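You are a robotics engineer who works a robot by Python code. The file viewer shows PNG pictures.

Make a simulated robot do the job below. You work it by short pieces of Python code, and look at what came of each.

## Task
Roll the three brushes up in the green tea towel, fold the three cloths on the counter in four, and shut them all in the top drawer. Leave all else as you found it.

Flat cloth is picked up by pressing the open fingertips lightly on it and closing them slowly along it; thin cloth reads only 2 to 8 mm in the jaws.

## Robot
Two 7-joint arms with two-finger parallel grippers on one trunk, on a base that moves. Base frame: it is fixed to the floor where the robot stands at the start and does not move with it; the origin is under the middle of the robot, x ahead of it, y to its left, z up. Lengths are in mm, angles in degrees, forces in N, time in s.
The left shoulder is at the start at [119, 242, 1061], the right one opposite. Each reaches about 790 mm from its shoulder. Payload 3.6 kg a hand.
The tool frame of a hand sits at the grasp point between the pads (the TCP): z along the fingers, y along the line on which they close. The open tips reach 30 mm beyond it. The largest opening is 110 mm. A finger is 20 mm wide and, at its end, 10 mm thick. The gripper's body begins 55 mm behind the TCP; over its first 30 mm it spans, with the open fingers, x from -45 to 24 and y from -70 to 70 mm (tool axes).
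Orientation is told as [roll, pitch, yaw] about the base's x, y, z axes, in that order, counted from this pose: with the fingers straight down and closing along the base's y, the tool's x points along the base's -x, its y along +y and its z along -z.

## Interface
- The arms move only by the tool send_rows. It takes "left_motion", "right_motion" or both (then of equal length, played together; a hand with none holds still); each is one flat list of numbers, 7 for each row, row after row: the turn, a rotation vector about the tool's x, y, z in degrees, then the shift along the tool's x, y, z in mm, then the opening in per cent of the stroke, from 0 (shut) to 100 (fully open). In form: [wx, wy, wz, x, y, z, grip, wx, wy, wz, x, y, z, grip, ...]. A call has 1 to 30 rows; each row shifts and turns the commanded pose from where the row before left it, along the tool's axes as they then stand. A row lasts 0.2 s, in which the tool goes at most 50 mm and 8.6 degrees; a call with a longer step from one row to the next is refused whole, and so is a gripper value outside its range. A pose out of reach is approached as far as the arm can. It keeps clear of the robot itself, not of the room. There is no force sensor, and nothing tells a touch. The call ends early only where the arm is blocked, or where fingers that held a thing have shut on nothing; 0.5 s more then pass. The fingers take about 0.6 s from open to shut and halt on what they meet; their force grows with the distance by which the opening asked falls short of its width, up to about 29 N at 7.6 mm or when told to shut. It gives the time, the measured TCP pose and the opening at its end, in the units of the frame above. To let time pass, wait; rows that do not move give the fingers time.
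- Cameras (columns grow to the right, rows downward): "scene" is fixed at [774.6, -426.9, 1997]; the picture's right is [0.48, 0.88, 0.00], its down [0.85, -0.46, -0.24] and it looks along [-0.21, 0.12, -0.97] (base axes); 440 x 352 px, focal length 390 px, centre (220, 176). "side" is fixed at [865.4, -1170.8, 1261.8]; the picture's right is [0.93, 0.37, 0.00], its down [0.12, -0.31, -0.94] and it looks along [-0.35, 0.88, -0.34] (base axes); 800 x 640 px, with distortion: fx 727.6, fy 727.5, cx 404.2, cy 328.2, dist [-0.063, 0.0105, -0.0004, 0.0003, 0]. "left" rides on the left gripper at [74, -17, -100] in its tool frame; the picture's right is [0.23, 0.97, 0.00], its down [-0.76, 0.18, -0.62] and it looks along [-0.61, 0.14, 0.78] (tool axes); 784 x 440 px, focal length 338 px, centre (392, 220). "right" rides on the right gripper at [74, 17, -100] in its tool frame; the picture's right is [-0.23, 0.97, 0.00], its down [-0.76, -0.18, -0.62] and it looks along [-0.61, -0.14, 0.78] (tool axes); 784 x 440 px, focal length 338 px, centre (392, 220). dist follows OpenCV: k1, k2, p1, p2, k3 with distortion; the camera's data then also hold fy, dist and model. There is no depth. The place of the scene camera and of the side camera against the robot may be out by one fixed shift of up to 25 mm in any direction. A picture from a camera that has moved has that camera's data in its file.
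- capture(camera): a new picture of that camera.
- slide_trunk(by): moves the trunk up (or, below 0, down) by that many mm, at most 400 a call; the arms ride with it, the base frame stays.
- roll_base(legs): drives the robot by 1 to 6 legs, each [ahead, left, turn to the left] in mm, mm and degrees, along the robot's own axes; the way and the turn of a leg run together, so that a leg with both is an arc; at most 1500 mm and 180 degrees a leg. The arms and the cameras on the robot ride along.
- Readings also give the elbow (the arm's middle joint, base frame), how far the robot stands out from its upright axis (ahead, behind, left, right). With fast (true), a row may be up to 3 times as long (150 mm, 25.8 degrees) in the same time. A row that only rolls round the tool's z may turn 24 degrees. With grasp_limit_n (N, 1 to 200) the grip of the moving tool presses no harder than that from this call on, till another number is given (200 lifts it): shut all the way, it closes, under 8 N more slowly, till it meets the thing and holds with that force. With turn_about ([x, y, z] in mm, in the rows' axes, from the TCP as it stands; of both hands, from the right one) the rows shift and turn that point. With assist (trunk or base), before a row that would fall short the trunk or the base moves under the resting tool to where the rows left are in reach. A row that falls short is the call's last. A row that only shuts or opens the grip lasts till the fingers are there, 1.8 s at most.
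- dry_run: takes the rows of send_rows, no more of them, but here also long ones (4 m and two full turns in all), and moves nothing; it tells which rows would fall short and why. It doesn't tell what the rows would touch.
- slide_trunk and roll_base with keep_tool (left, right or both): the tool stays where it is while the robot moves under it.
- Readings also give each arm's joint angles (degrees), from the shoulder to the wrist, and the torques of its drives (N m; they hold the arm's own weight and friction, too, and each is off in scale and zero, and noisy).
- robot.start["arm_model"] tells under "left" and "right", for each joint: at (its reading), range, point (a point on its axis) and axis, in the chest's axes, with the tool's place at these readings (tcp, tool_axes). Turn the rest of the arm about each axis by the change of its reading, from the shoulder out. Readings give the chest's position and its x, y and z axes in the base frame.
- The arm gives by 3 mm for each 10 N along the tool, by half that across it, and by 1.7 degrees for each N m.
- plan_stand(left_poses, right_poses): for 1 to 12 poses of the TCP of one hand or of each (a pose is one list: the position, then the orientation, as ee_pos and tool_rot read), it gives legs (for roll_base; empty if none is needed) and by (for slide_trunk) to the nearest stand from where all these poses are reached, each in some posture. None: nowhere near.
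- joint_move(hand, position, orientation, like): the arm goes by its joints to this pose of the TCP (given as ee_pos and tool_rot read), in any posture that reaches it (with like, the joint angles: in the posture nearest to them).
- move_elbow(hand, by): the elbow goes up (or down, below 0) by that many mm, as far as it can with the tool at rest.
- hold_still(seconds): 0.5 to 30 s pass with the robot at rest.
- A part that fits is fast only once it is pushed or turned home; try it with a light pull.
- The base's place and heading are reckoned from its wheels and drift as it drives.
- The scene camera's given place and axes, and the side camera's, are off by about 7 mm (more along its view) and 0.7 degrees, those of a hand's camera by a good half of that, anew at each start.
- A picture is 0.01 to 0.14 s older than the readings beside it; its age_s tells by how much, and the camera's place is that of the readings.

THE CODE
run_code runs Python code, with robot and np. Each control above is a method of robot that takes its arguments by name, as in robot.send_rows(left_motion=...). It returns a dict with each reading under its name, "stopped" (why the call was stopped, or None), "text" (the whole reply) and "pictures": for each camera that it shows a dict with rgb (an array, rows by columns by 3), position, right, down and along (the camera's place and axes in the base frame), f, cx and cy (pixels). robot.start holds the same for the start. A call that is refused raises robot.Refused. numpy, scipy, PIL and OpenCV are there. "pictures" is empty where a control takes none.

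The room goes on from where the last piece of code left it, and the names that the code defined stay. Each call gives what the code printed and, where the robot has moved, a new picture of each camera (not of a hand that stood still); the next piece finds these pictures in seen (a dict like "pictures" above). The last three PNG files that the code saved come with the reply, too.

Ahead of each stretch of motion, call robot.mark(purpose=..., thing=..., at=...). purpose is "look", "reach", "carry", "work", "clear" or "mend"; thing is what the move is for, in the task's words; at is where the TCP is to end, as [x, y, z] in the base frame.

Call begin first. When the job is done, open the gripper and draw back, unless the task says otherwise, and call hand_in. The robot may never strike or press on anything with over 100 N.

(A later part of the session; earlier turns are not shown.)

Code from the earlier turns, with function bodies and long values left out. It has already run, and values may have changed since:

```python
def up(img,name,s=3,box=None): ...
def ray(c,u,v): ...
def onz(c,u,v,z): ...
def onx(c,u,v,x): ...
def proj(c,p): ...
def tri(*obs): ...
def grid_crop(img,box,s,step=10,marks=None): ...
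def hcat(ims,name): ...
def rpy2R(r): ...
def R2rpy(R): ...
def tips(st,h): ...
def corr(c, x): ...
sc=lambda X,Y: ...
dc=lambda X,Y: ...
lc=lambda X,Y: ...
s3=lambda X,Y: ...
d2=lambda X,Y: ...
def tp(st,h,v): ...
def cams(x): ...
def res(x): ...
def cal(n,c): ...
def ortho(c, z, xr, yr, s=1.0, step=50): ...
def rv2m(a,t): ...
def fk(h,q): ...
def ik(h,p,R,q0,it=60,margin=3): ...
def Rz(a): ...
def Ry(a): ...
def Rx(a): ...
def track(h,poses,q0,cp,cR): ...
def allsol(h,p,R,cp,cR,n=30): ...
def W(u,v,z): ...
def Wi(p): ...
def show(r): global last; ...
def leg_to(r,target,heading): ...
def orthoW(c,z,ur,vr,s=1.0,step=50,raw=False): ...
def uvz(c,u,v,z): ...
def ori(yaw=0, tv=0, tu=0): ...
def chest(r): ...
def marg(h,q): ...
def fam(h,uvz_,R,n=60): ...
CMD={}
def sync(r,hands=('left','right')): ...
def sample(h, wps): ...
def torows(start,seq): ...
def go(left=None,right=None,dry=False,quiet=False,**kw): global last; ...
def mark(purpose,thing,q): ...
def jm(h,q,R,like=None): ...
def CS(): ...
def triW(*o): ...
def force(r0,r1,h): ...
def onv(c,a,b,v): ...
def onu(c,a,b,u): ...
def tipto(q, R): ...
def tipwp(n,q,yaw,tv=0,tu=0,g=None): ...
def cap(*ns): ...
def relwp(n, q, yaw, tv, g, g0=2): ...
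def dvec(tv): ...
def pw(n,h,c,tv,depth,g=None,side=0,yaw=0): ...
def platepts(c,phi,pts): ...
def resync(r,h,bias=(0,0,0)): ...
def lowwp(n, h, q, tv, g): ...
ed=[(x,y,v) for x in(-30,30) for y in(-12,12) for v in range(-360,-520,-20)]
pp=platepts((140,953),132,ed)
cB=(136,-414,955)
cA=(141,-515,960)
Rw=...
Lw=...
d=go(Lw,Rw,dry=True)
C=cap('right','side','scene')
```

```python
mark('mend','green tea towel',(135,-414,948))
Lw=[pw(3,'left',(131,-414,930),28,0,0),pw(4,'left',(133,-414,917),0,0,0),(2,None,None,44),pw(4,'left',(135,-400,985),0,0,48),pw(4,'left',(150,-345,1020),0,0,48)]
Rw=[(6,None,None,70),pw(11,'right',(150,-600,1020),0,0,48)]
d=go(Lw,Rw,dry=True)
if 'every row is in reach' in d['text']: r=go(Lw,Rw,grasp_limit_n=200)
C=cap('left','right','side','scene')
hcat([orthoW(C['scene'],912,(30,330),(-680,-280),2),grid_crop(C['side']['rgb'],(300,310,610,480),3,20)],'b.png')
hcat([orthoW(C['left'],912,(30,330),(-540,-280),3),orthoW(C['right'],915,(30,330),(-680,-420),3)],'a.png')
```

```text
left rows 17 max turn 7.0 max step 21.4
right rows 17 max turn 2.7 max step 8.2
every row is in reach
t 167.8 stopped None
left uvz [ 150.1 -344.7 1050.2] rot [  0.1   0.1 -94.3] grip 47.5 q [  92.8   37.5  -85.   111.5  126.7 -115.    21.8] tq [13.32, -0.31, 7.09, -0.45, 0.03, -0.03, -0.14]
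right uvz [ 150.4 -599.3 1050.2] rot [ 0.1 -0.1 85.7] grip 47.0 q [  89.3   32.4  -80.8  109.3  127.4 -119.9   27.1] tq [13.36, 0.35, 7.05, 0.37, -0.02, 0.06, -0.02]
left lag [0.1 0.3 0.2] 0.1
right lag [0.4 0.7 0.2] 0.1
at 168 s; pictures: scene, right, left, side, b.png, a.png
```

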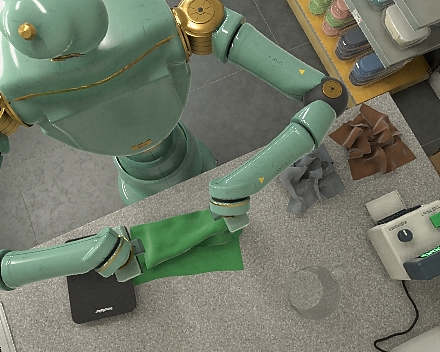

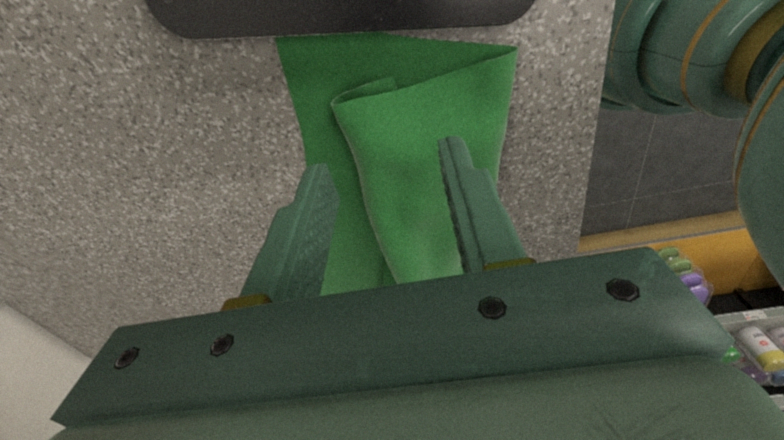

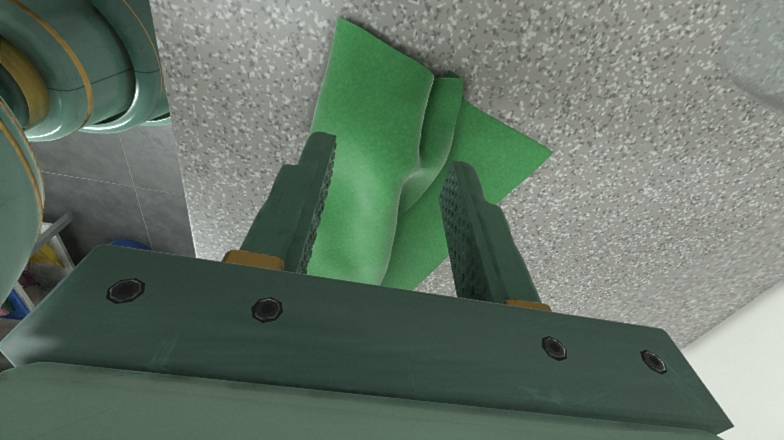

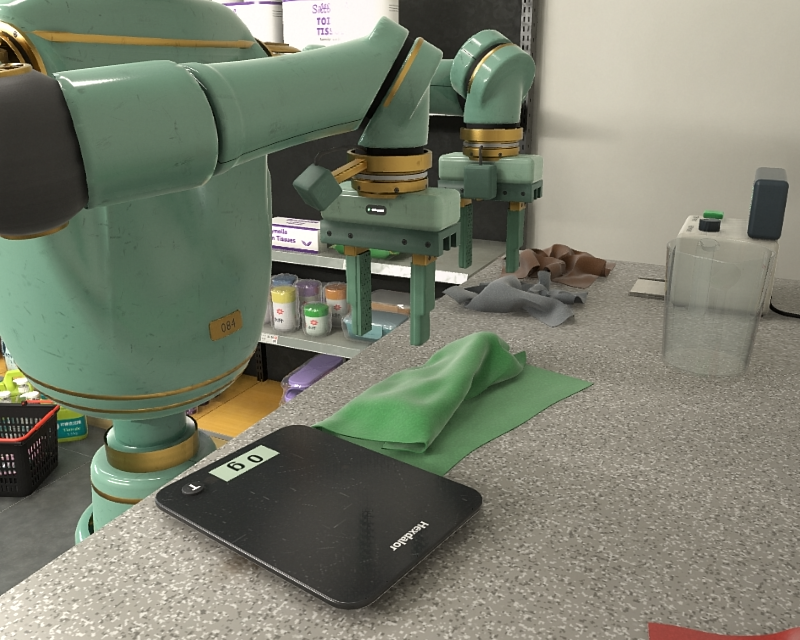

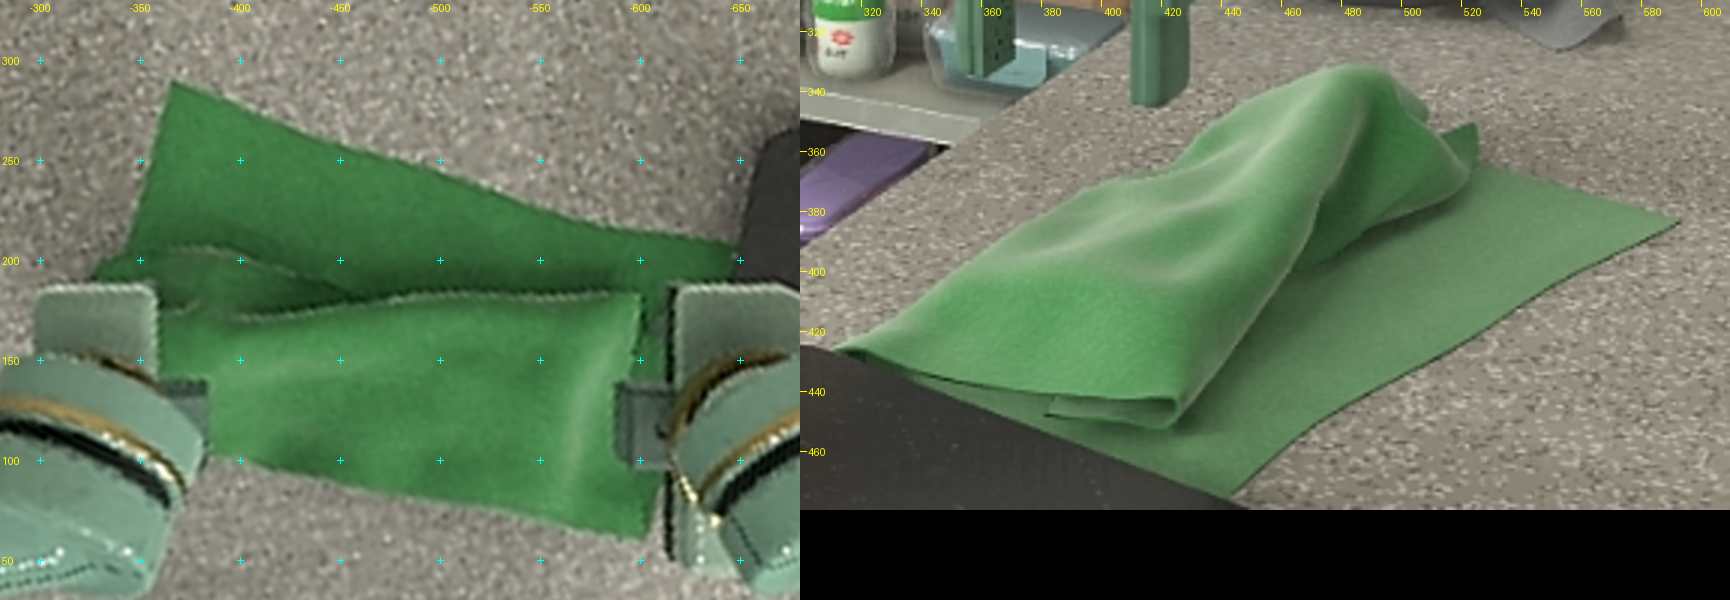

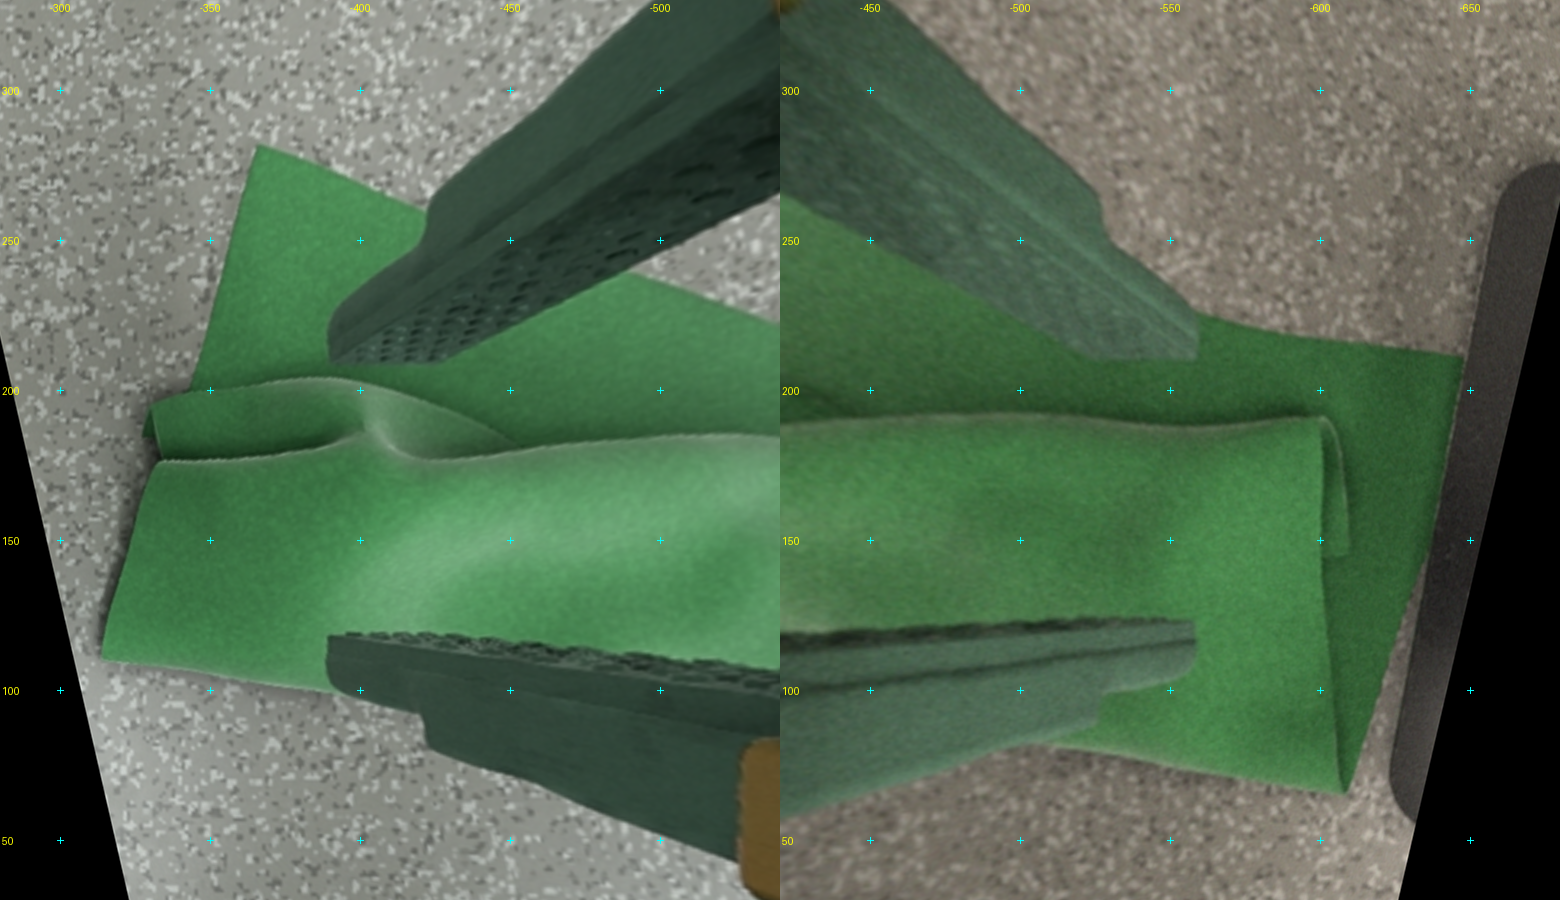

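```python
mark('mend','green tea towel',(252,-382,934))
Lw=[pw(7,'left',(252,-382,950),0,0,42,yaw=-15),pw(3,'left',(252,-382,922),0,0,42,yaw=-15)]
Rw=[pw(7,'right',(189,-624,955),0,0,42,yaw=-13),pw(3,'right',(189,-625,930),0,0,42,yaw=-13)]
d=go(Lw,Rw,dry=True)
if 'every row is in reach' in d['text']: r=go(Lw,Rw)
C=cap('left','right')
hcat([orthoW(C['left'],908,(180,310),(-450,-330),5,20),orthoW(C['right'],911,(130,260),(-680,-560),5,20)],'a.png')
```

```text
left rows 10 max turn 2.1 max step 23.9
right rows 10 max turn 1.9 max step 14.1
every row is in reach
t 170.1 stopped None
left uvz [ 252.  -382.   951.6] rot [  -0.1   -0.1 -109.2] grip 41.3 q [  77.8   20.7  -78.3   77.9  108.4 -111.1  -13.6] tq [15.4, 0.24, 6.38, 1.28, -0.03, 0.06, -0.08]
right uvz [ 189.1 -624.7  960. ] rot [ 0.   0.2 72.7] grip 40.8 q [  77.    32.9  -79.9   99.4  110.9 -112.6   24.8] tq [14.11, 1.28, 6.94, 2.07, 0.03, 0.02, -0.01]
left lag [ 0.   0.  -0.4] 0.2
right lag [0.1 0.3 0. ] 0.2
at 170 s; pictures: scene, right, left, side, a.png
```

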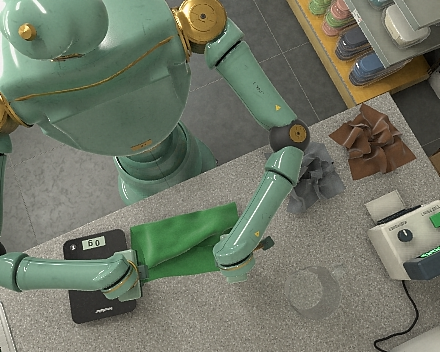

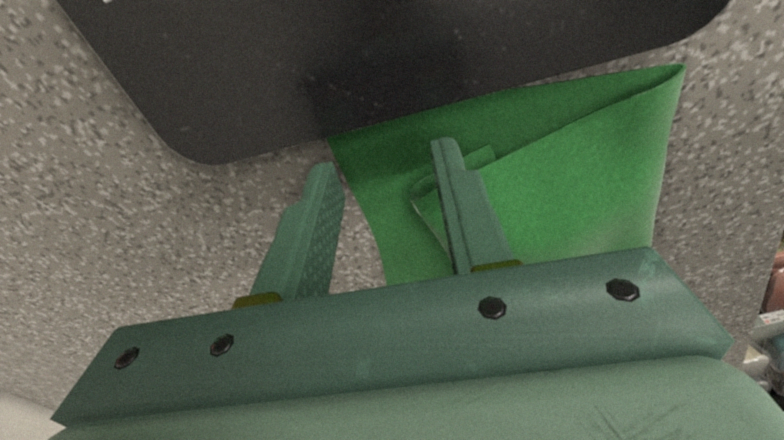

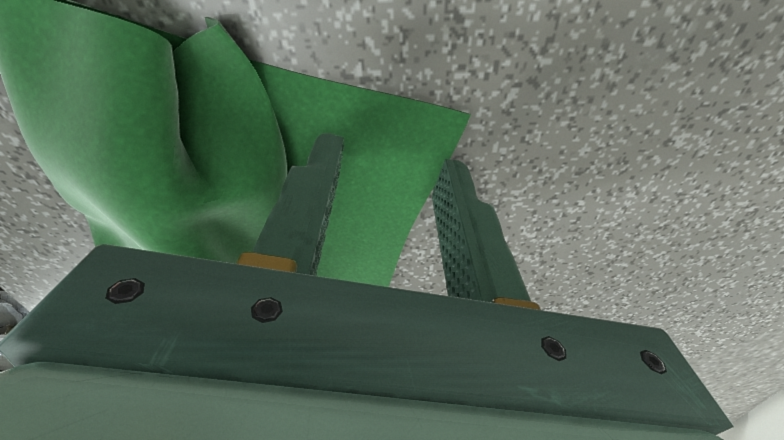

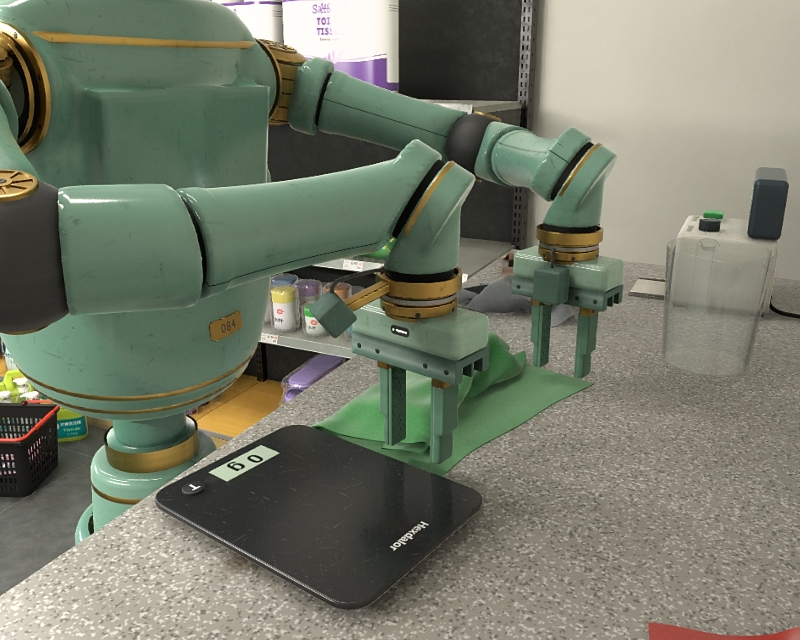

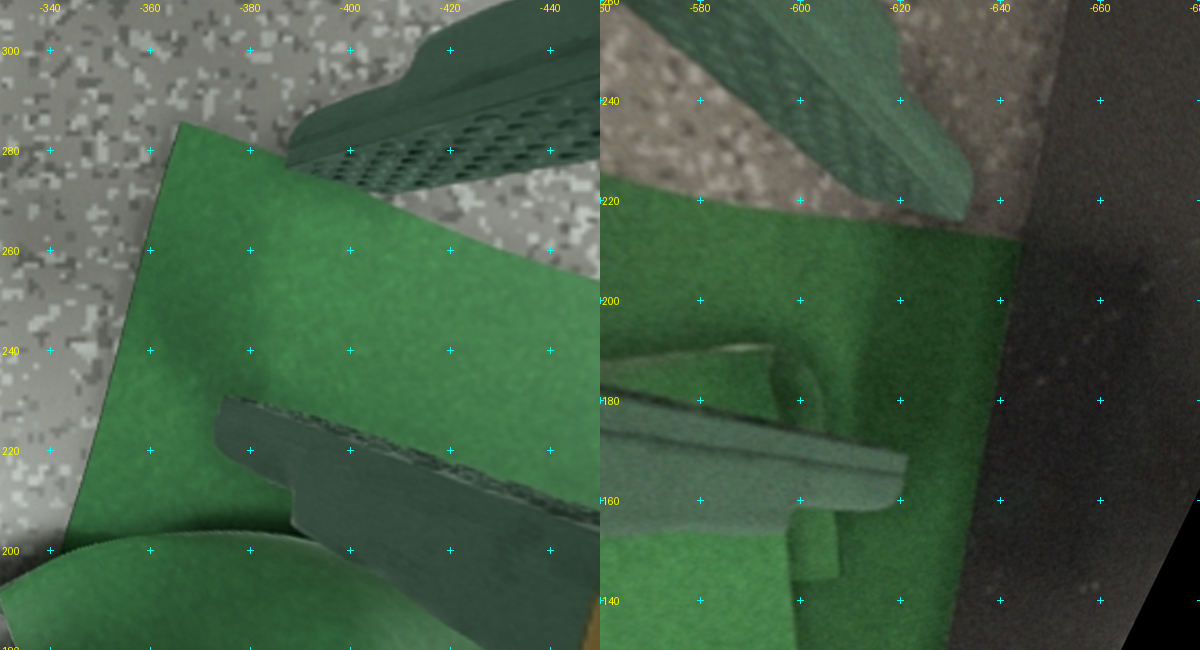

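```python
Lw=[pw(3,'left',(252.5,-382,903.5),0,0,42,yaw=-15)]
Rw=[pw(3,'right',(189,-625,906),0,0,42,yaw=-13)]
r=go(Lw,Rw,quiet=True)
lagL=r['left_ee_pos'][2]-CMD['left'][0][2];lagR=r['right_ee_pos'][2]-CMD['right'][0][2]
if min(lagL,lagR)>2.5:
    r=go([(8,None,None,0),(2,None,None,0)],[(8,None,None,0),(2,None,None,0)])
```

```text
left lag [-0.5  0.6  2.6] 0.2
right lag [0.3 0.6 5. ] 0.3
t 179.5 stopped None
left uvz [ 251.5 -381.9  936. ] rot [   0.     0.  -109.4] grip 5.4 q [  76.1   20.1  -78.3   76.6  105.9 -109.4  -15.4] tq [13.1, -0.04, 5.02, 0.81, 0.1, -0.01, -0.11]
right uvz [ 189.  -624.4  941. ] rot [ 0.  -0.1 72.9] grip 5.7 q [  74.4   32.5  -79.7   98.   107.6 -110.4   22.3] tq [9.91, 1.72, 3.19, 0.09, -0.47, -0.2, 0.02]
left lag [-1.   0.1  2.5] 0.1
right lag [0.  0.6 5. ] 0.2
at 180 s; pictures: scene, right, left, side
```

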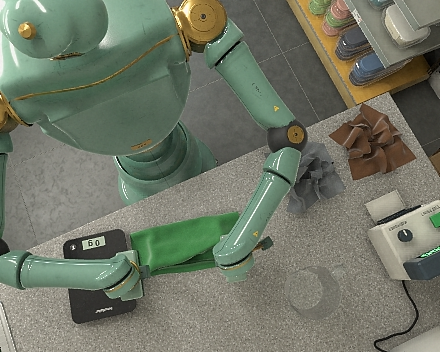

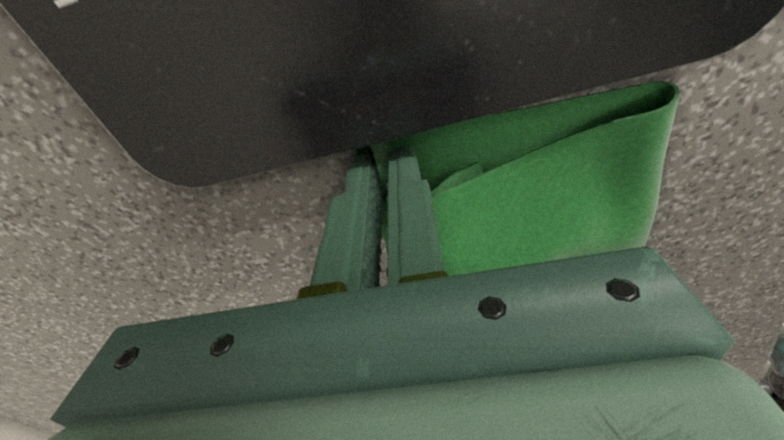

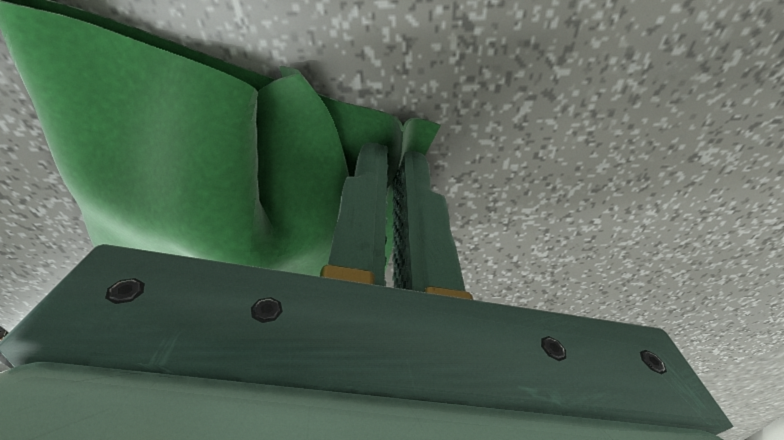

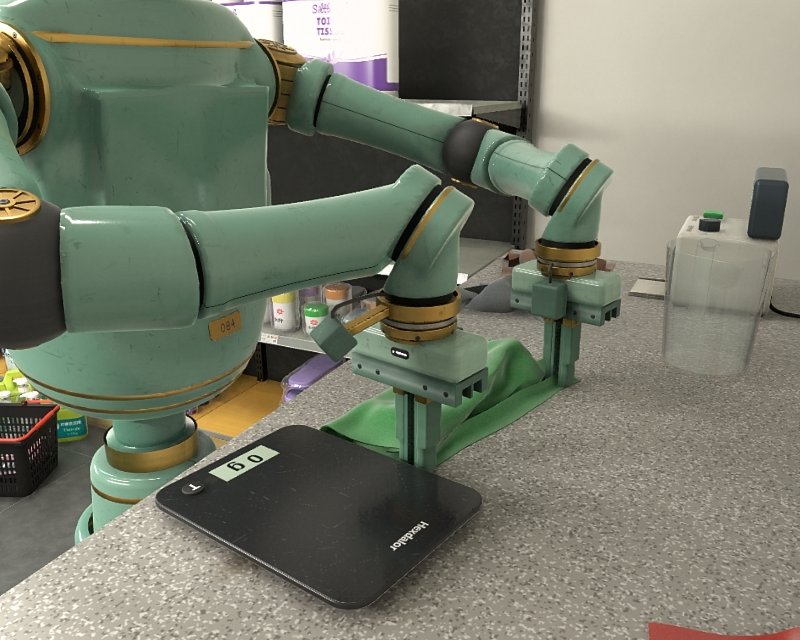

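```python
mark('work','green tea towel',(215,-340,1070))
Lw=[pw(3,'left',(252,-372,930),0,0,0,yaw=-12),pw(5,'left',(238,-348,985),0,0,0,yaw=-4),pw(6,'left',(222,-339,1045),0,0,0)]
Rw=[pw(3,'right',(196,-617,936),0,0,0,yaw=-10),pw(5,'right',(218,-598,990),0,0,0,yaw=-3),pw(6,'right',(222,-590,1049),0,0,0)]
d=go(Lw,Rw,dry=True)
if 'every row is in reach' in d['text']: r=go(Lw,Rw)
C=cap('left','right','side','scene')
hcat([orthoW(C['scene'],915,(30,330),(-680,-280),2),grid_crop(C['side']['rgb'],(300,250,610,480),3,20)],'b.png')
```

```text
left rows 14 max turn 1.6 max step 12.9
right rows 14 max turn 1.4 max step 12.8
every row is in reach
t 182.8 stopped None
left uvz [ 222.1 -338.5 1075.1] rot [ -0.2   0.  -94.2] grip 2.4 q [  94.4   31.9  -82.    92.7  130.  -120.1   11.7] tq [14.95, 0.01, 6.88, -0.68, 0.07, -0.09, -0.08]
right uvz [ 221.7 -589.5 1079. ] rot [ 0.1  0.  85.6] grip 2.4 q [  92.5   24.8  -78.5   89.5  130.1 -124.3   17.8] tq [15.31, 0.45, 7.07, 0.68, -0.09, 0.06, 0.02]
left lag [0.1 0.5 0.1] 0.2
right lag [-0.3  0.5  0. ] 0.2
at 183 s; pictures: scene, right, left, side, b.png
```

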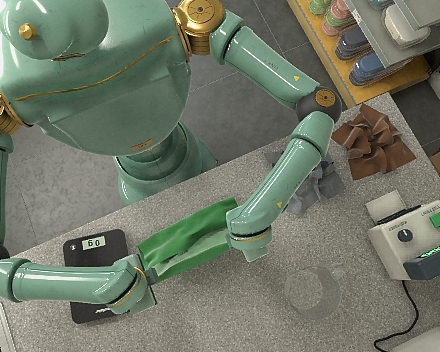

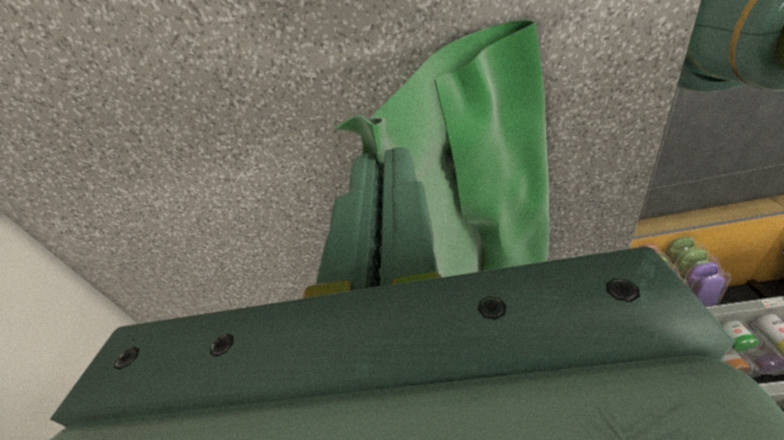

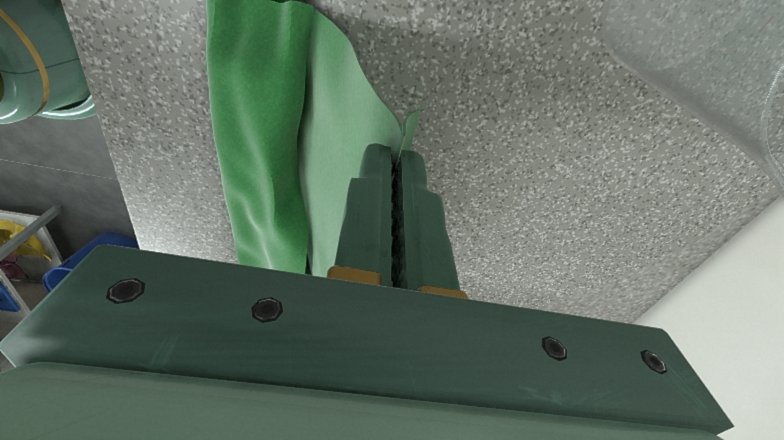

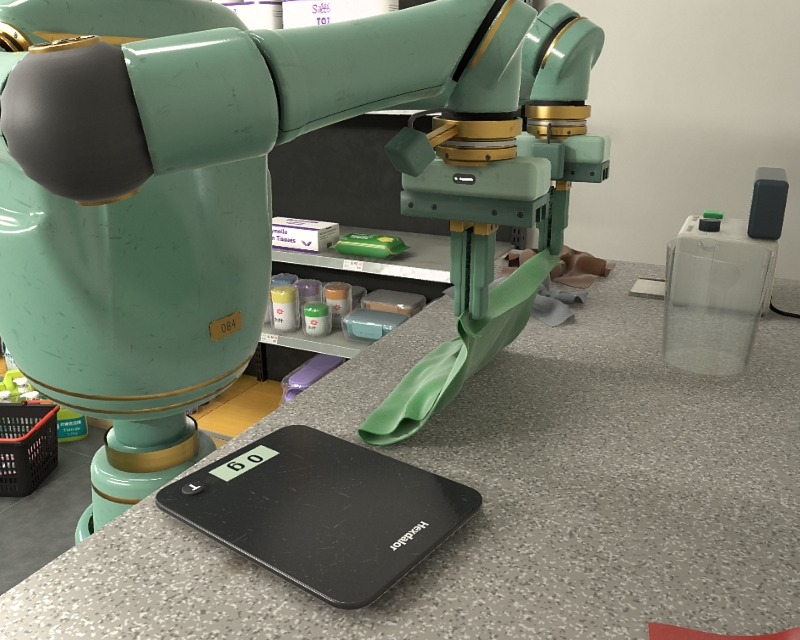

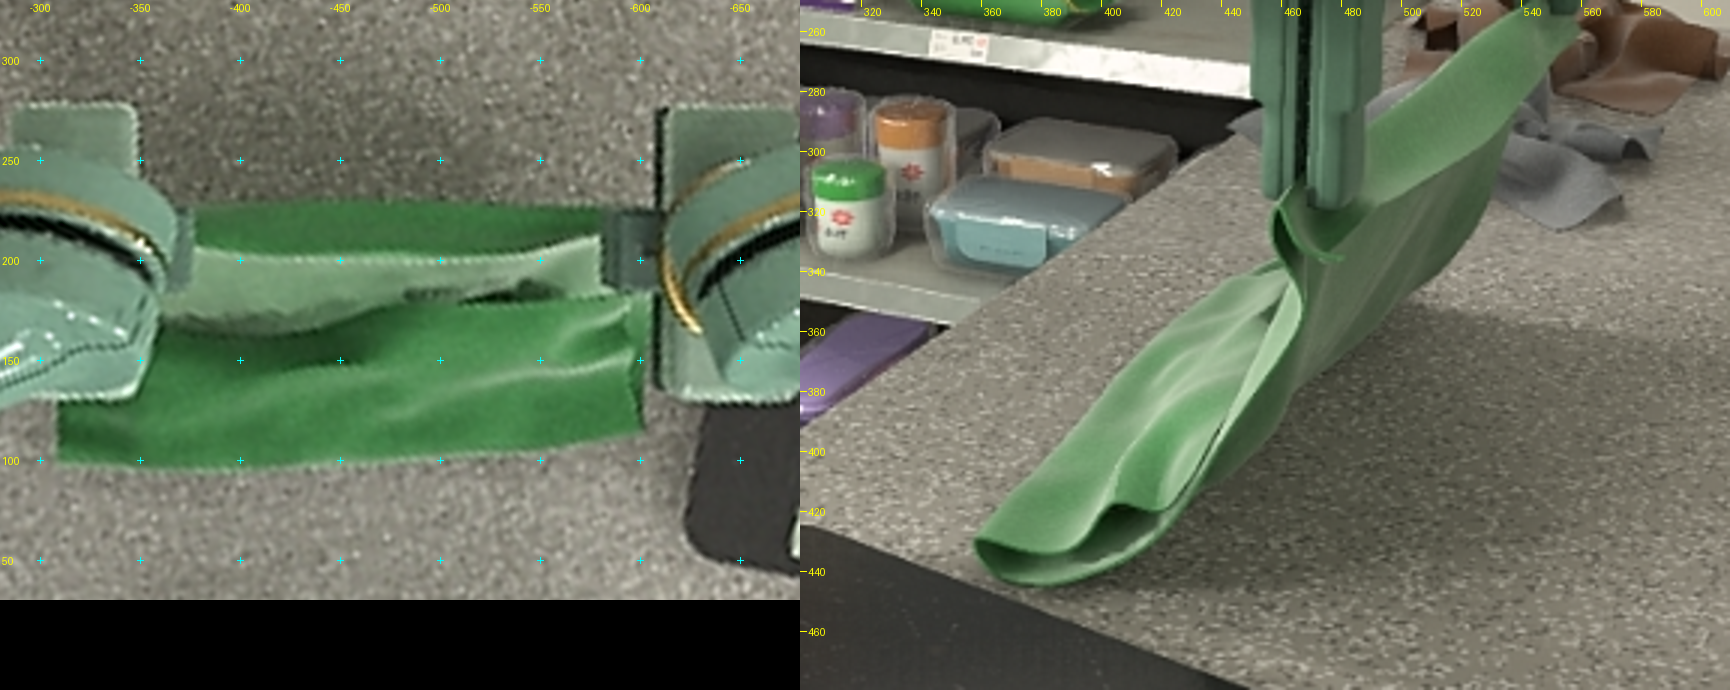

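```python
C=CS()
hcat([grid_crop(C['side']['rgb'],(350,310,490,455),7,20),grid_crop(C['right']['rgb'],(380,10,570,280),3.5,20)],'b.png')
hcat([orthoW(C['left'],920,(60,260),(-540,-280),3),orthoW(C['right'],923,(60,260),(-680,-420),3)],'a.png')
for p in [(358,431),(378,444),(404,418),(420,418),(440,388),(466,355),(457,322)]: print(p,onv(C['side'],*p,-608))
```

```text
(358, 431) [ 120.4 -608.   922.5]
(378, 444) [ 141.4 -608.   913.6]
(404, 418) [ 168.6 -608.   946.2]
(420, 418) [ 184.4 -608.   949.5]
(440, 388) [ 203.4 -608.   982.2]
(466, 355) [ 226.6 -608.  1016.6]
(457, 322) [ 218.1 -608.  1044.5]
at 183 s; pictures: b.png, a.png
```

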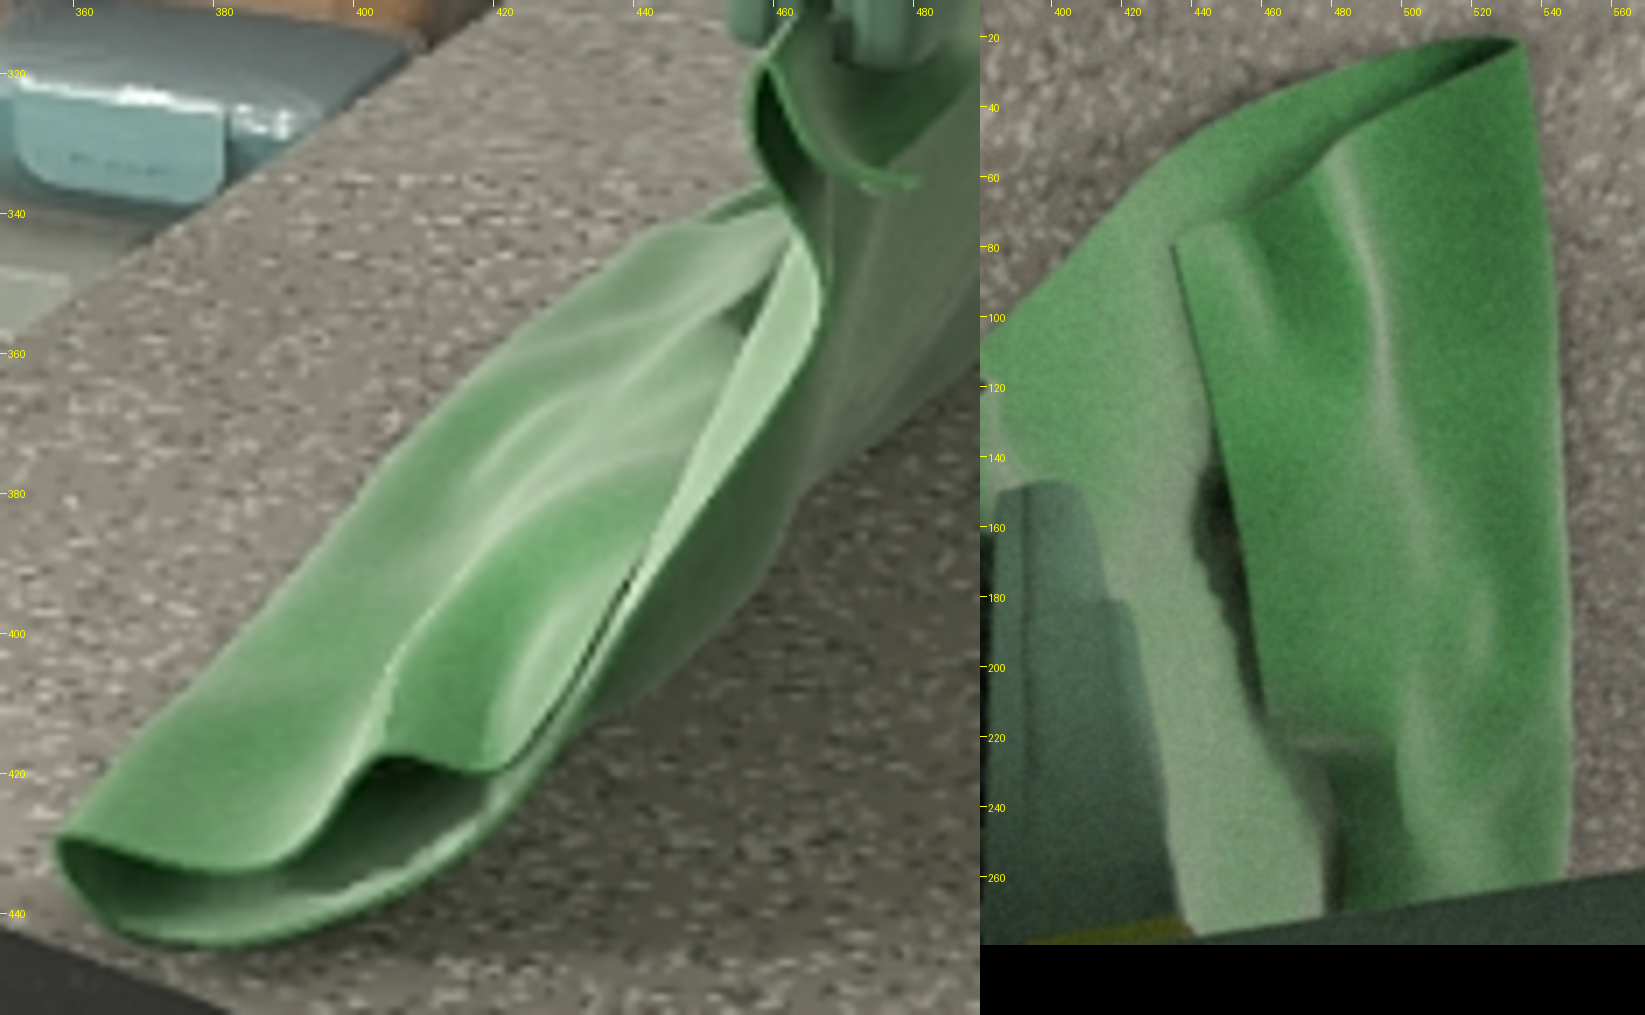

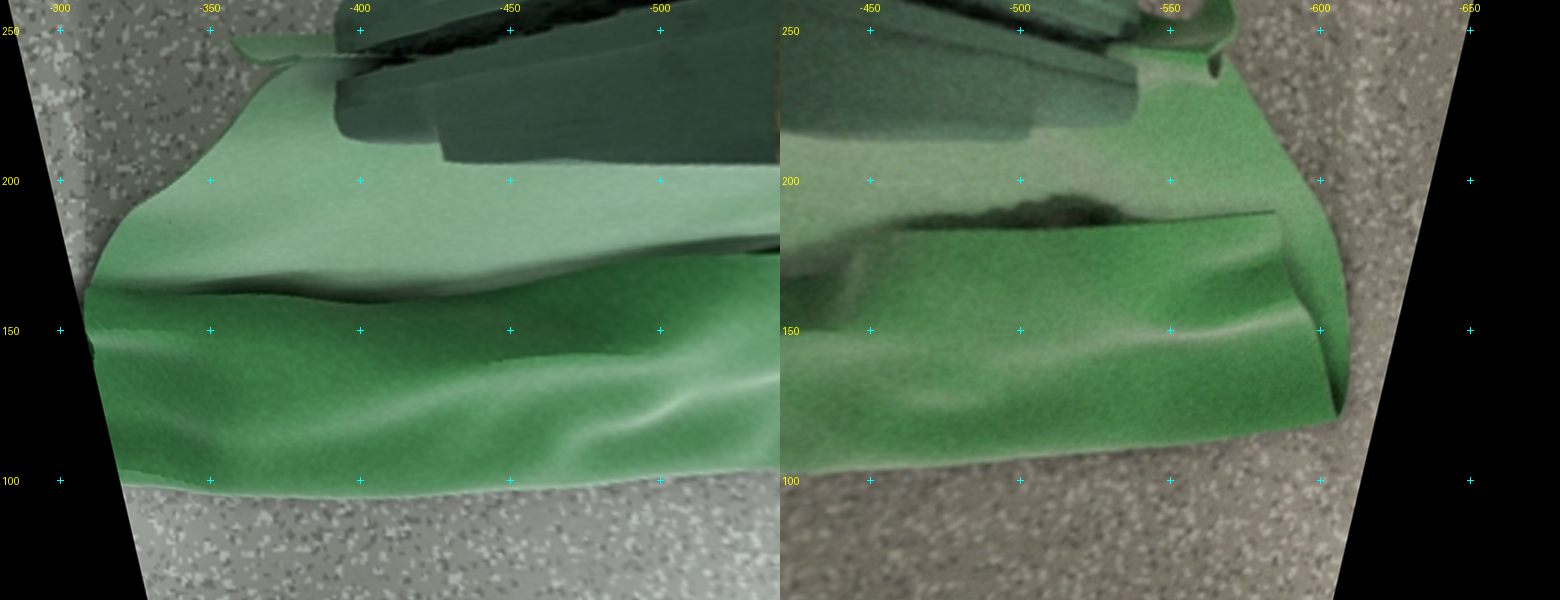

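```python
Lw=[pw(6,'left',(190,-339,1080),0,0,0)]
Rw=[pw(6,'right',(192,-590,1084),0,0,0)]
r=go(Lw,Rw)
C=cap('left','right','side','scene')
hcat([orthoW(C['scene'],915,(30,330),(-680,-280),2),grid_crop(C['side']['rgb'],(330,280,490,460),5,20)],'b.png')
hcat([orthoW(C['left'],920,(60,260),(-540,-280),3),orthoW(C['right'],923,(60,260),(-680,-420),3)],'a.png')
```

```text
t 184.4 stopped None
left uvz [ 189.7 -338.9 1110.2] rot [ -0.1   0.  -94.1] grip 2.4 q [ 100.4   34.8  -83.6  100.4  136.9 -121.4   18. ] tq [13.74, -0.19, 7.03, -1.58, 0.06, -0.02, -0.13]
right uvz [ 191.9 -589.9 1113.8] rot [ 0.1 -0.1 85.5] grip 2.4 q [  98.4   27.4  -80.3   96.6  137.2 -125.    23.9] tq [14.89, 0.37, 7.06, -0.77, 0.12, -0.08, -0.08]
left lag [-0.3  0.1  0.2] 0.2
right lag [-0.1  0.1 -0.2] 0.3
at 185 s; pictures: scene, right, left, side, b.png, a.png
```

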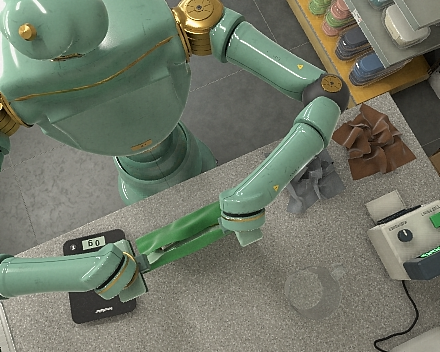

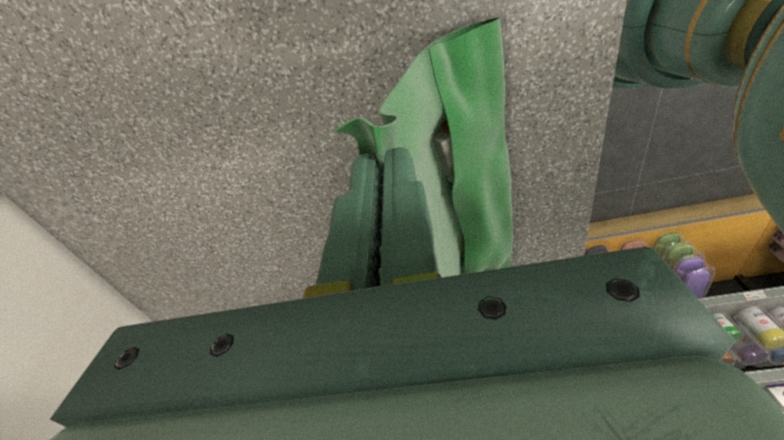

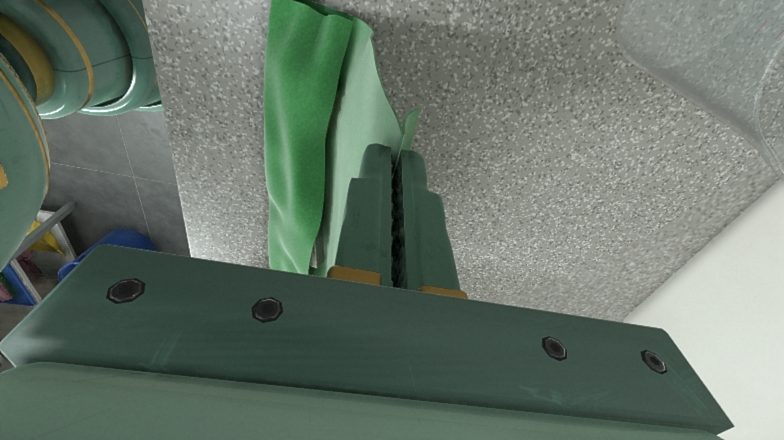

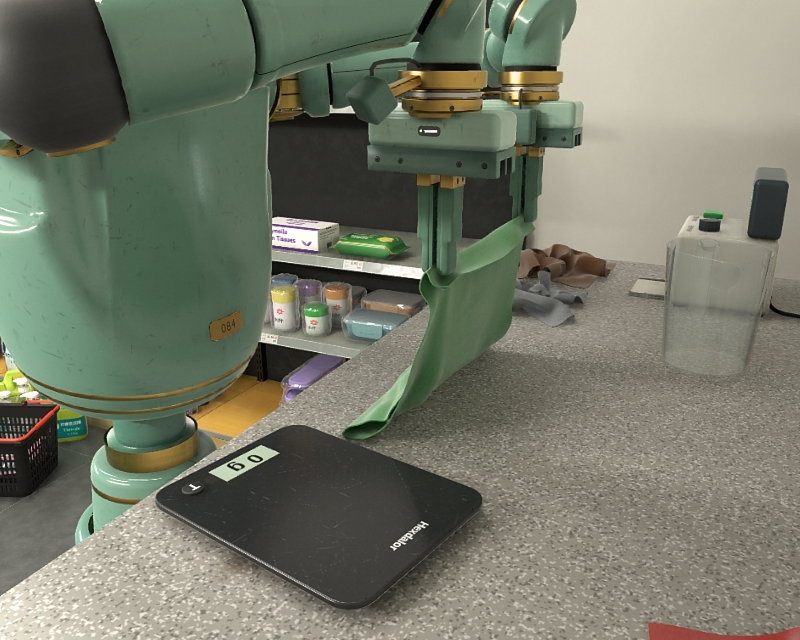

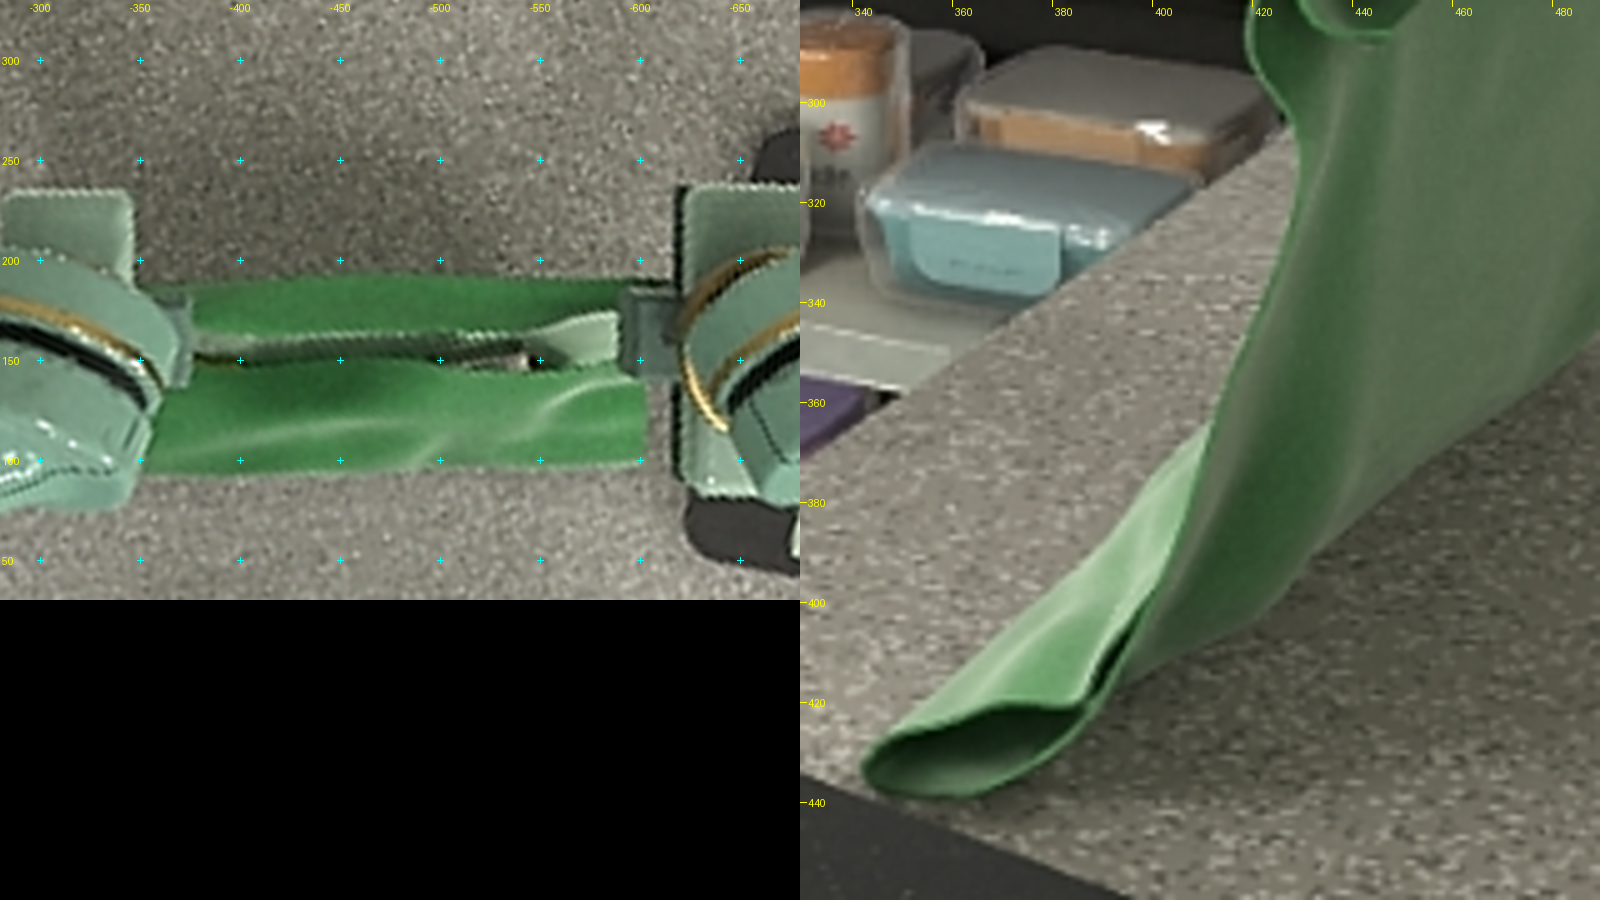

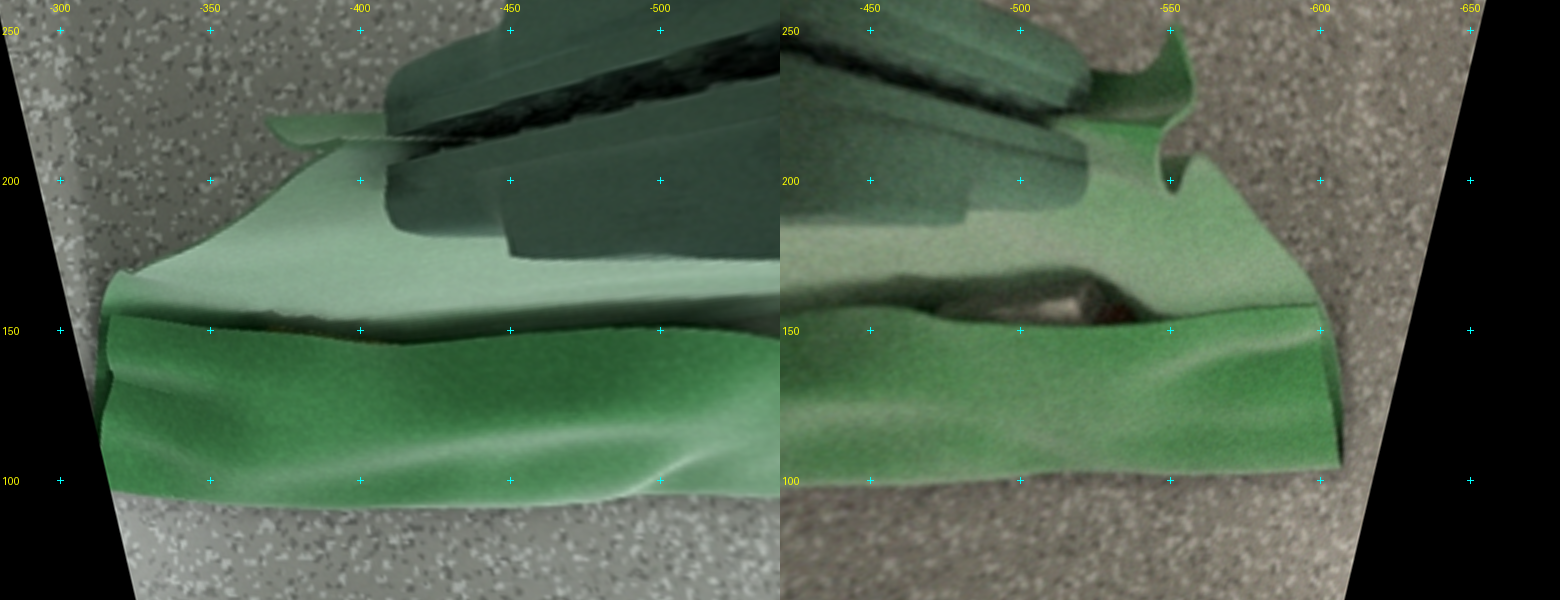

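```python
mark('work','green tea towel',(42,-339,965))
pth=[(3,(150,1081),0),(4,(98,1070),0),(4,(54,1036),-3),(4,(40,985),-5),(4,(38,940),-6)]
Lw=[pw(n,'left',(u,-339,z),t,0,0) for n,(u,z),t in pth]
Rw=[pw(n,'right',(u+3,-590,z+4),t,0,0) for n,(u,z),t in pth]
d=go(Lw,Rw,dry=True)
if 'every row is in reach' in d['text']: r=go(Lw,Rw)
C=cap('left','right','side','scene')
hcat([orthoW(C['scene'],925,(-10,250),(-680,-280),2),grid_crop(C['side']['rgb'],(280,300,490,460),4,20)],'b.png')
```

```text
left rows 19 max turn 0.8 max step 15.4
right rows 19 max turn 0.8 max step 15.1
every row is in reach
t 189.0 stopped None
left uvz [  34.2 -338.7  969.5] rot [  6.    0.  -94.2] grip 2.4 q [  80.9   43.8  -92.4  138.8  102.5 -110.    40.9] tq [10.04, 0.94, 5.17, 1.3, -0.1, -0.12, -0.1]
right uvz [  38.1 -589.3  973.8] rot [-5.9  0.2 85.5] grip 2.4 q [  80.    33.8  -90.3  134.3  106.4 -115.2   48.2] tq [11.31, 0.39, 5.69, 2.55, 0.02, -0.05, -0.01]
left lag [-0.7  0.3 -0.3] 0.1
right lag [ 0.2  0.7 -0. ] 0.3
at 189 s; pictures: scene, right, left, side, b.png
```

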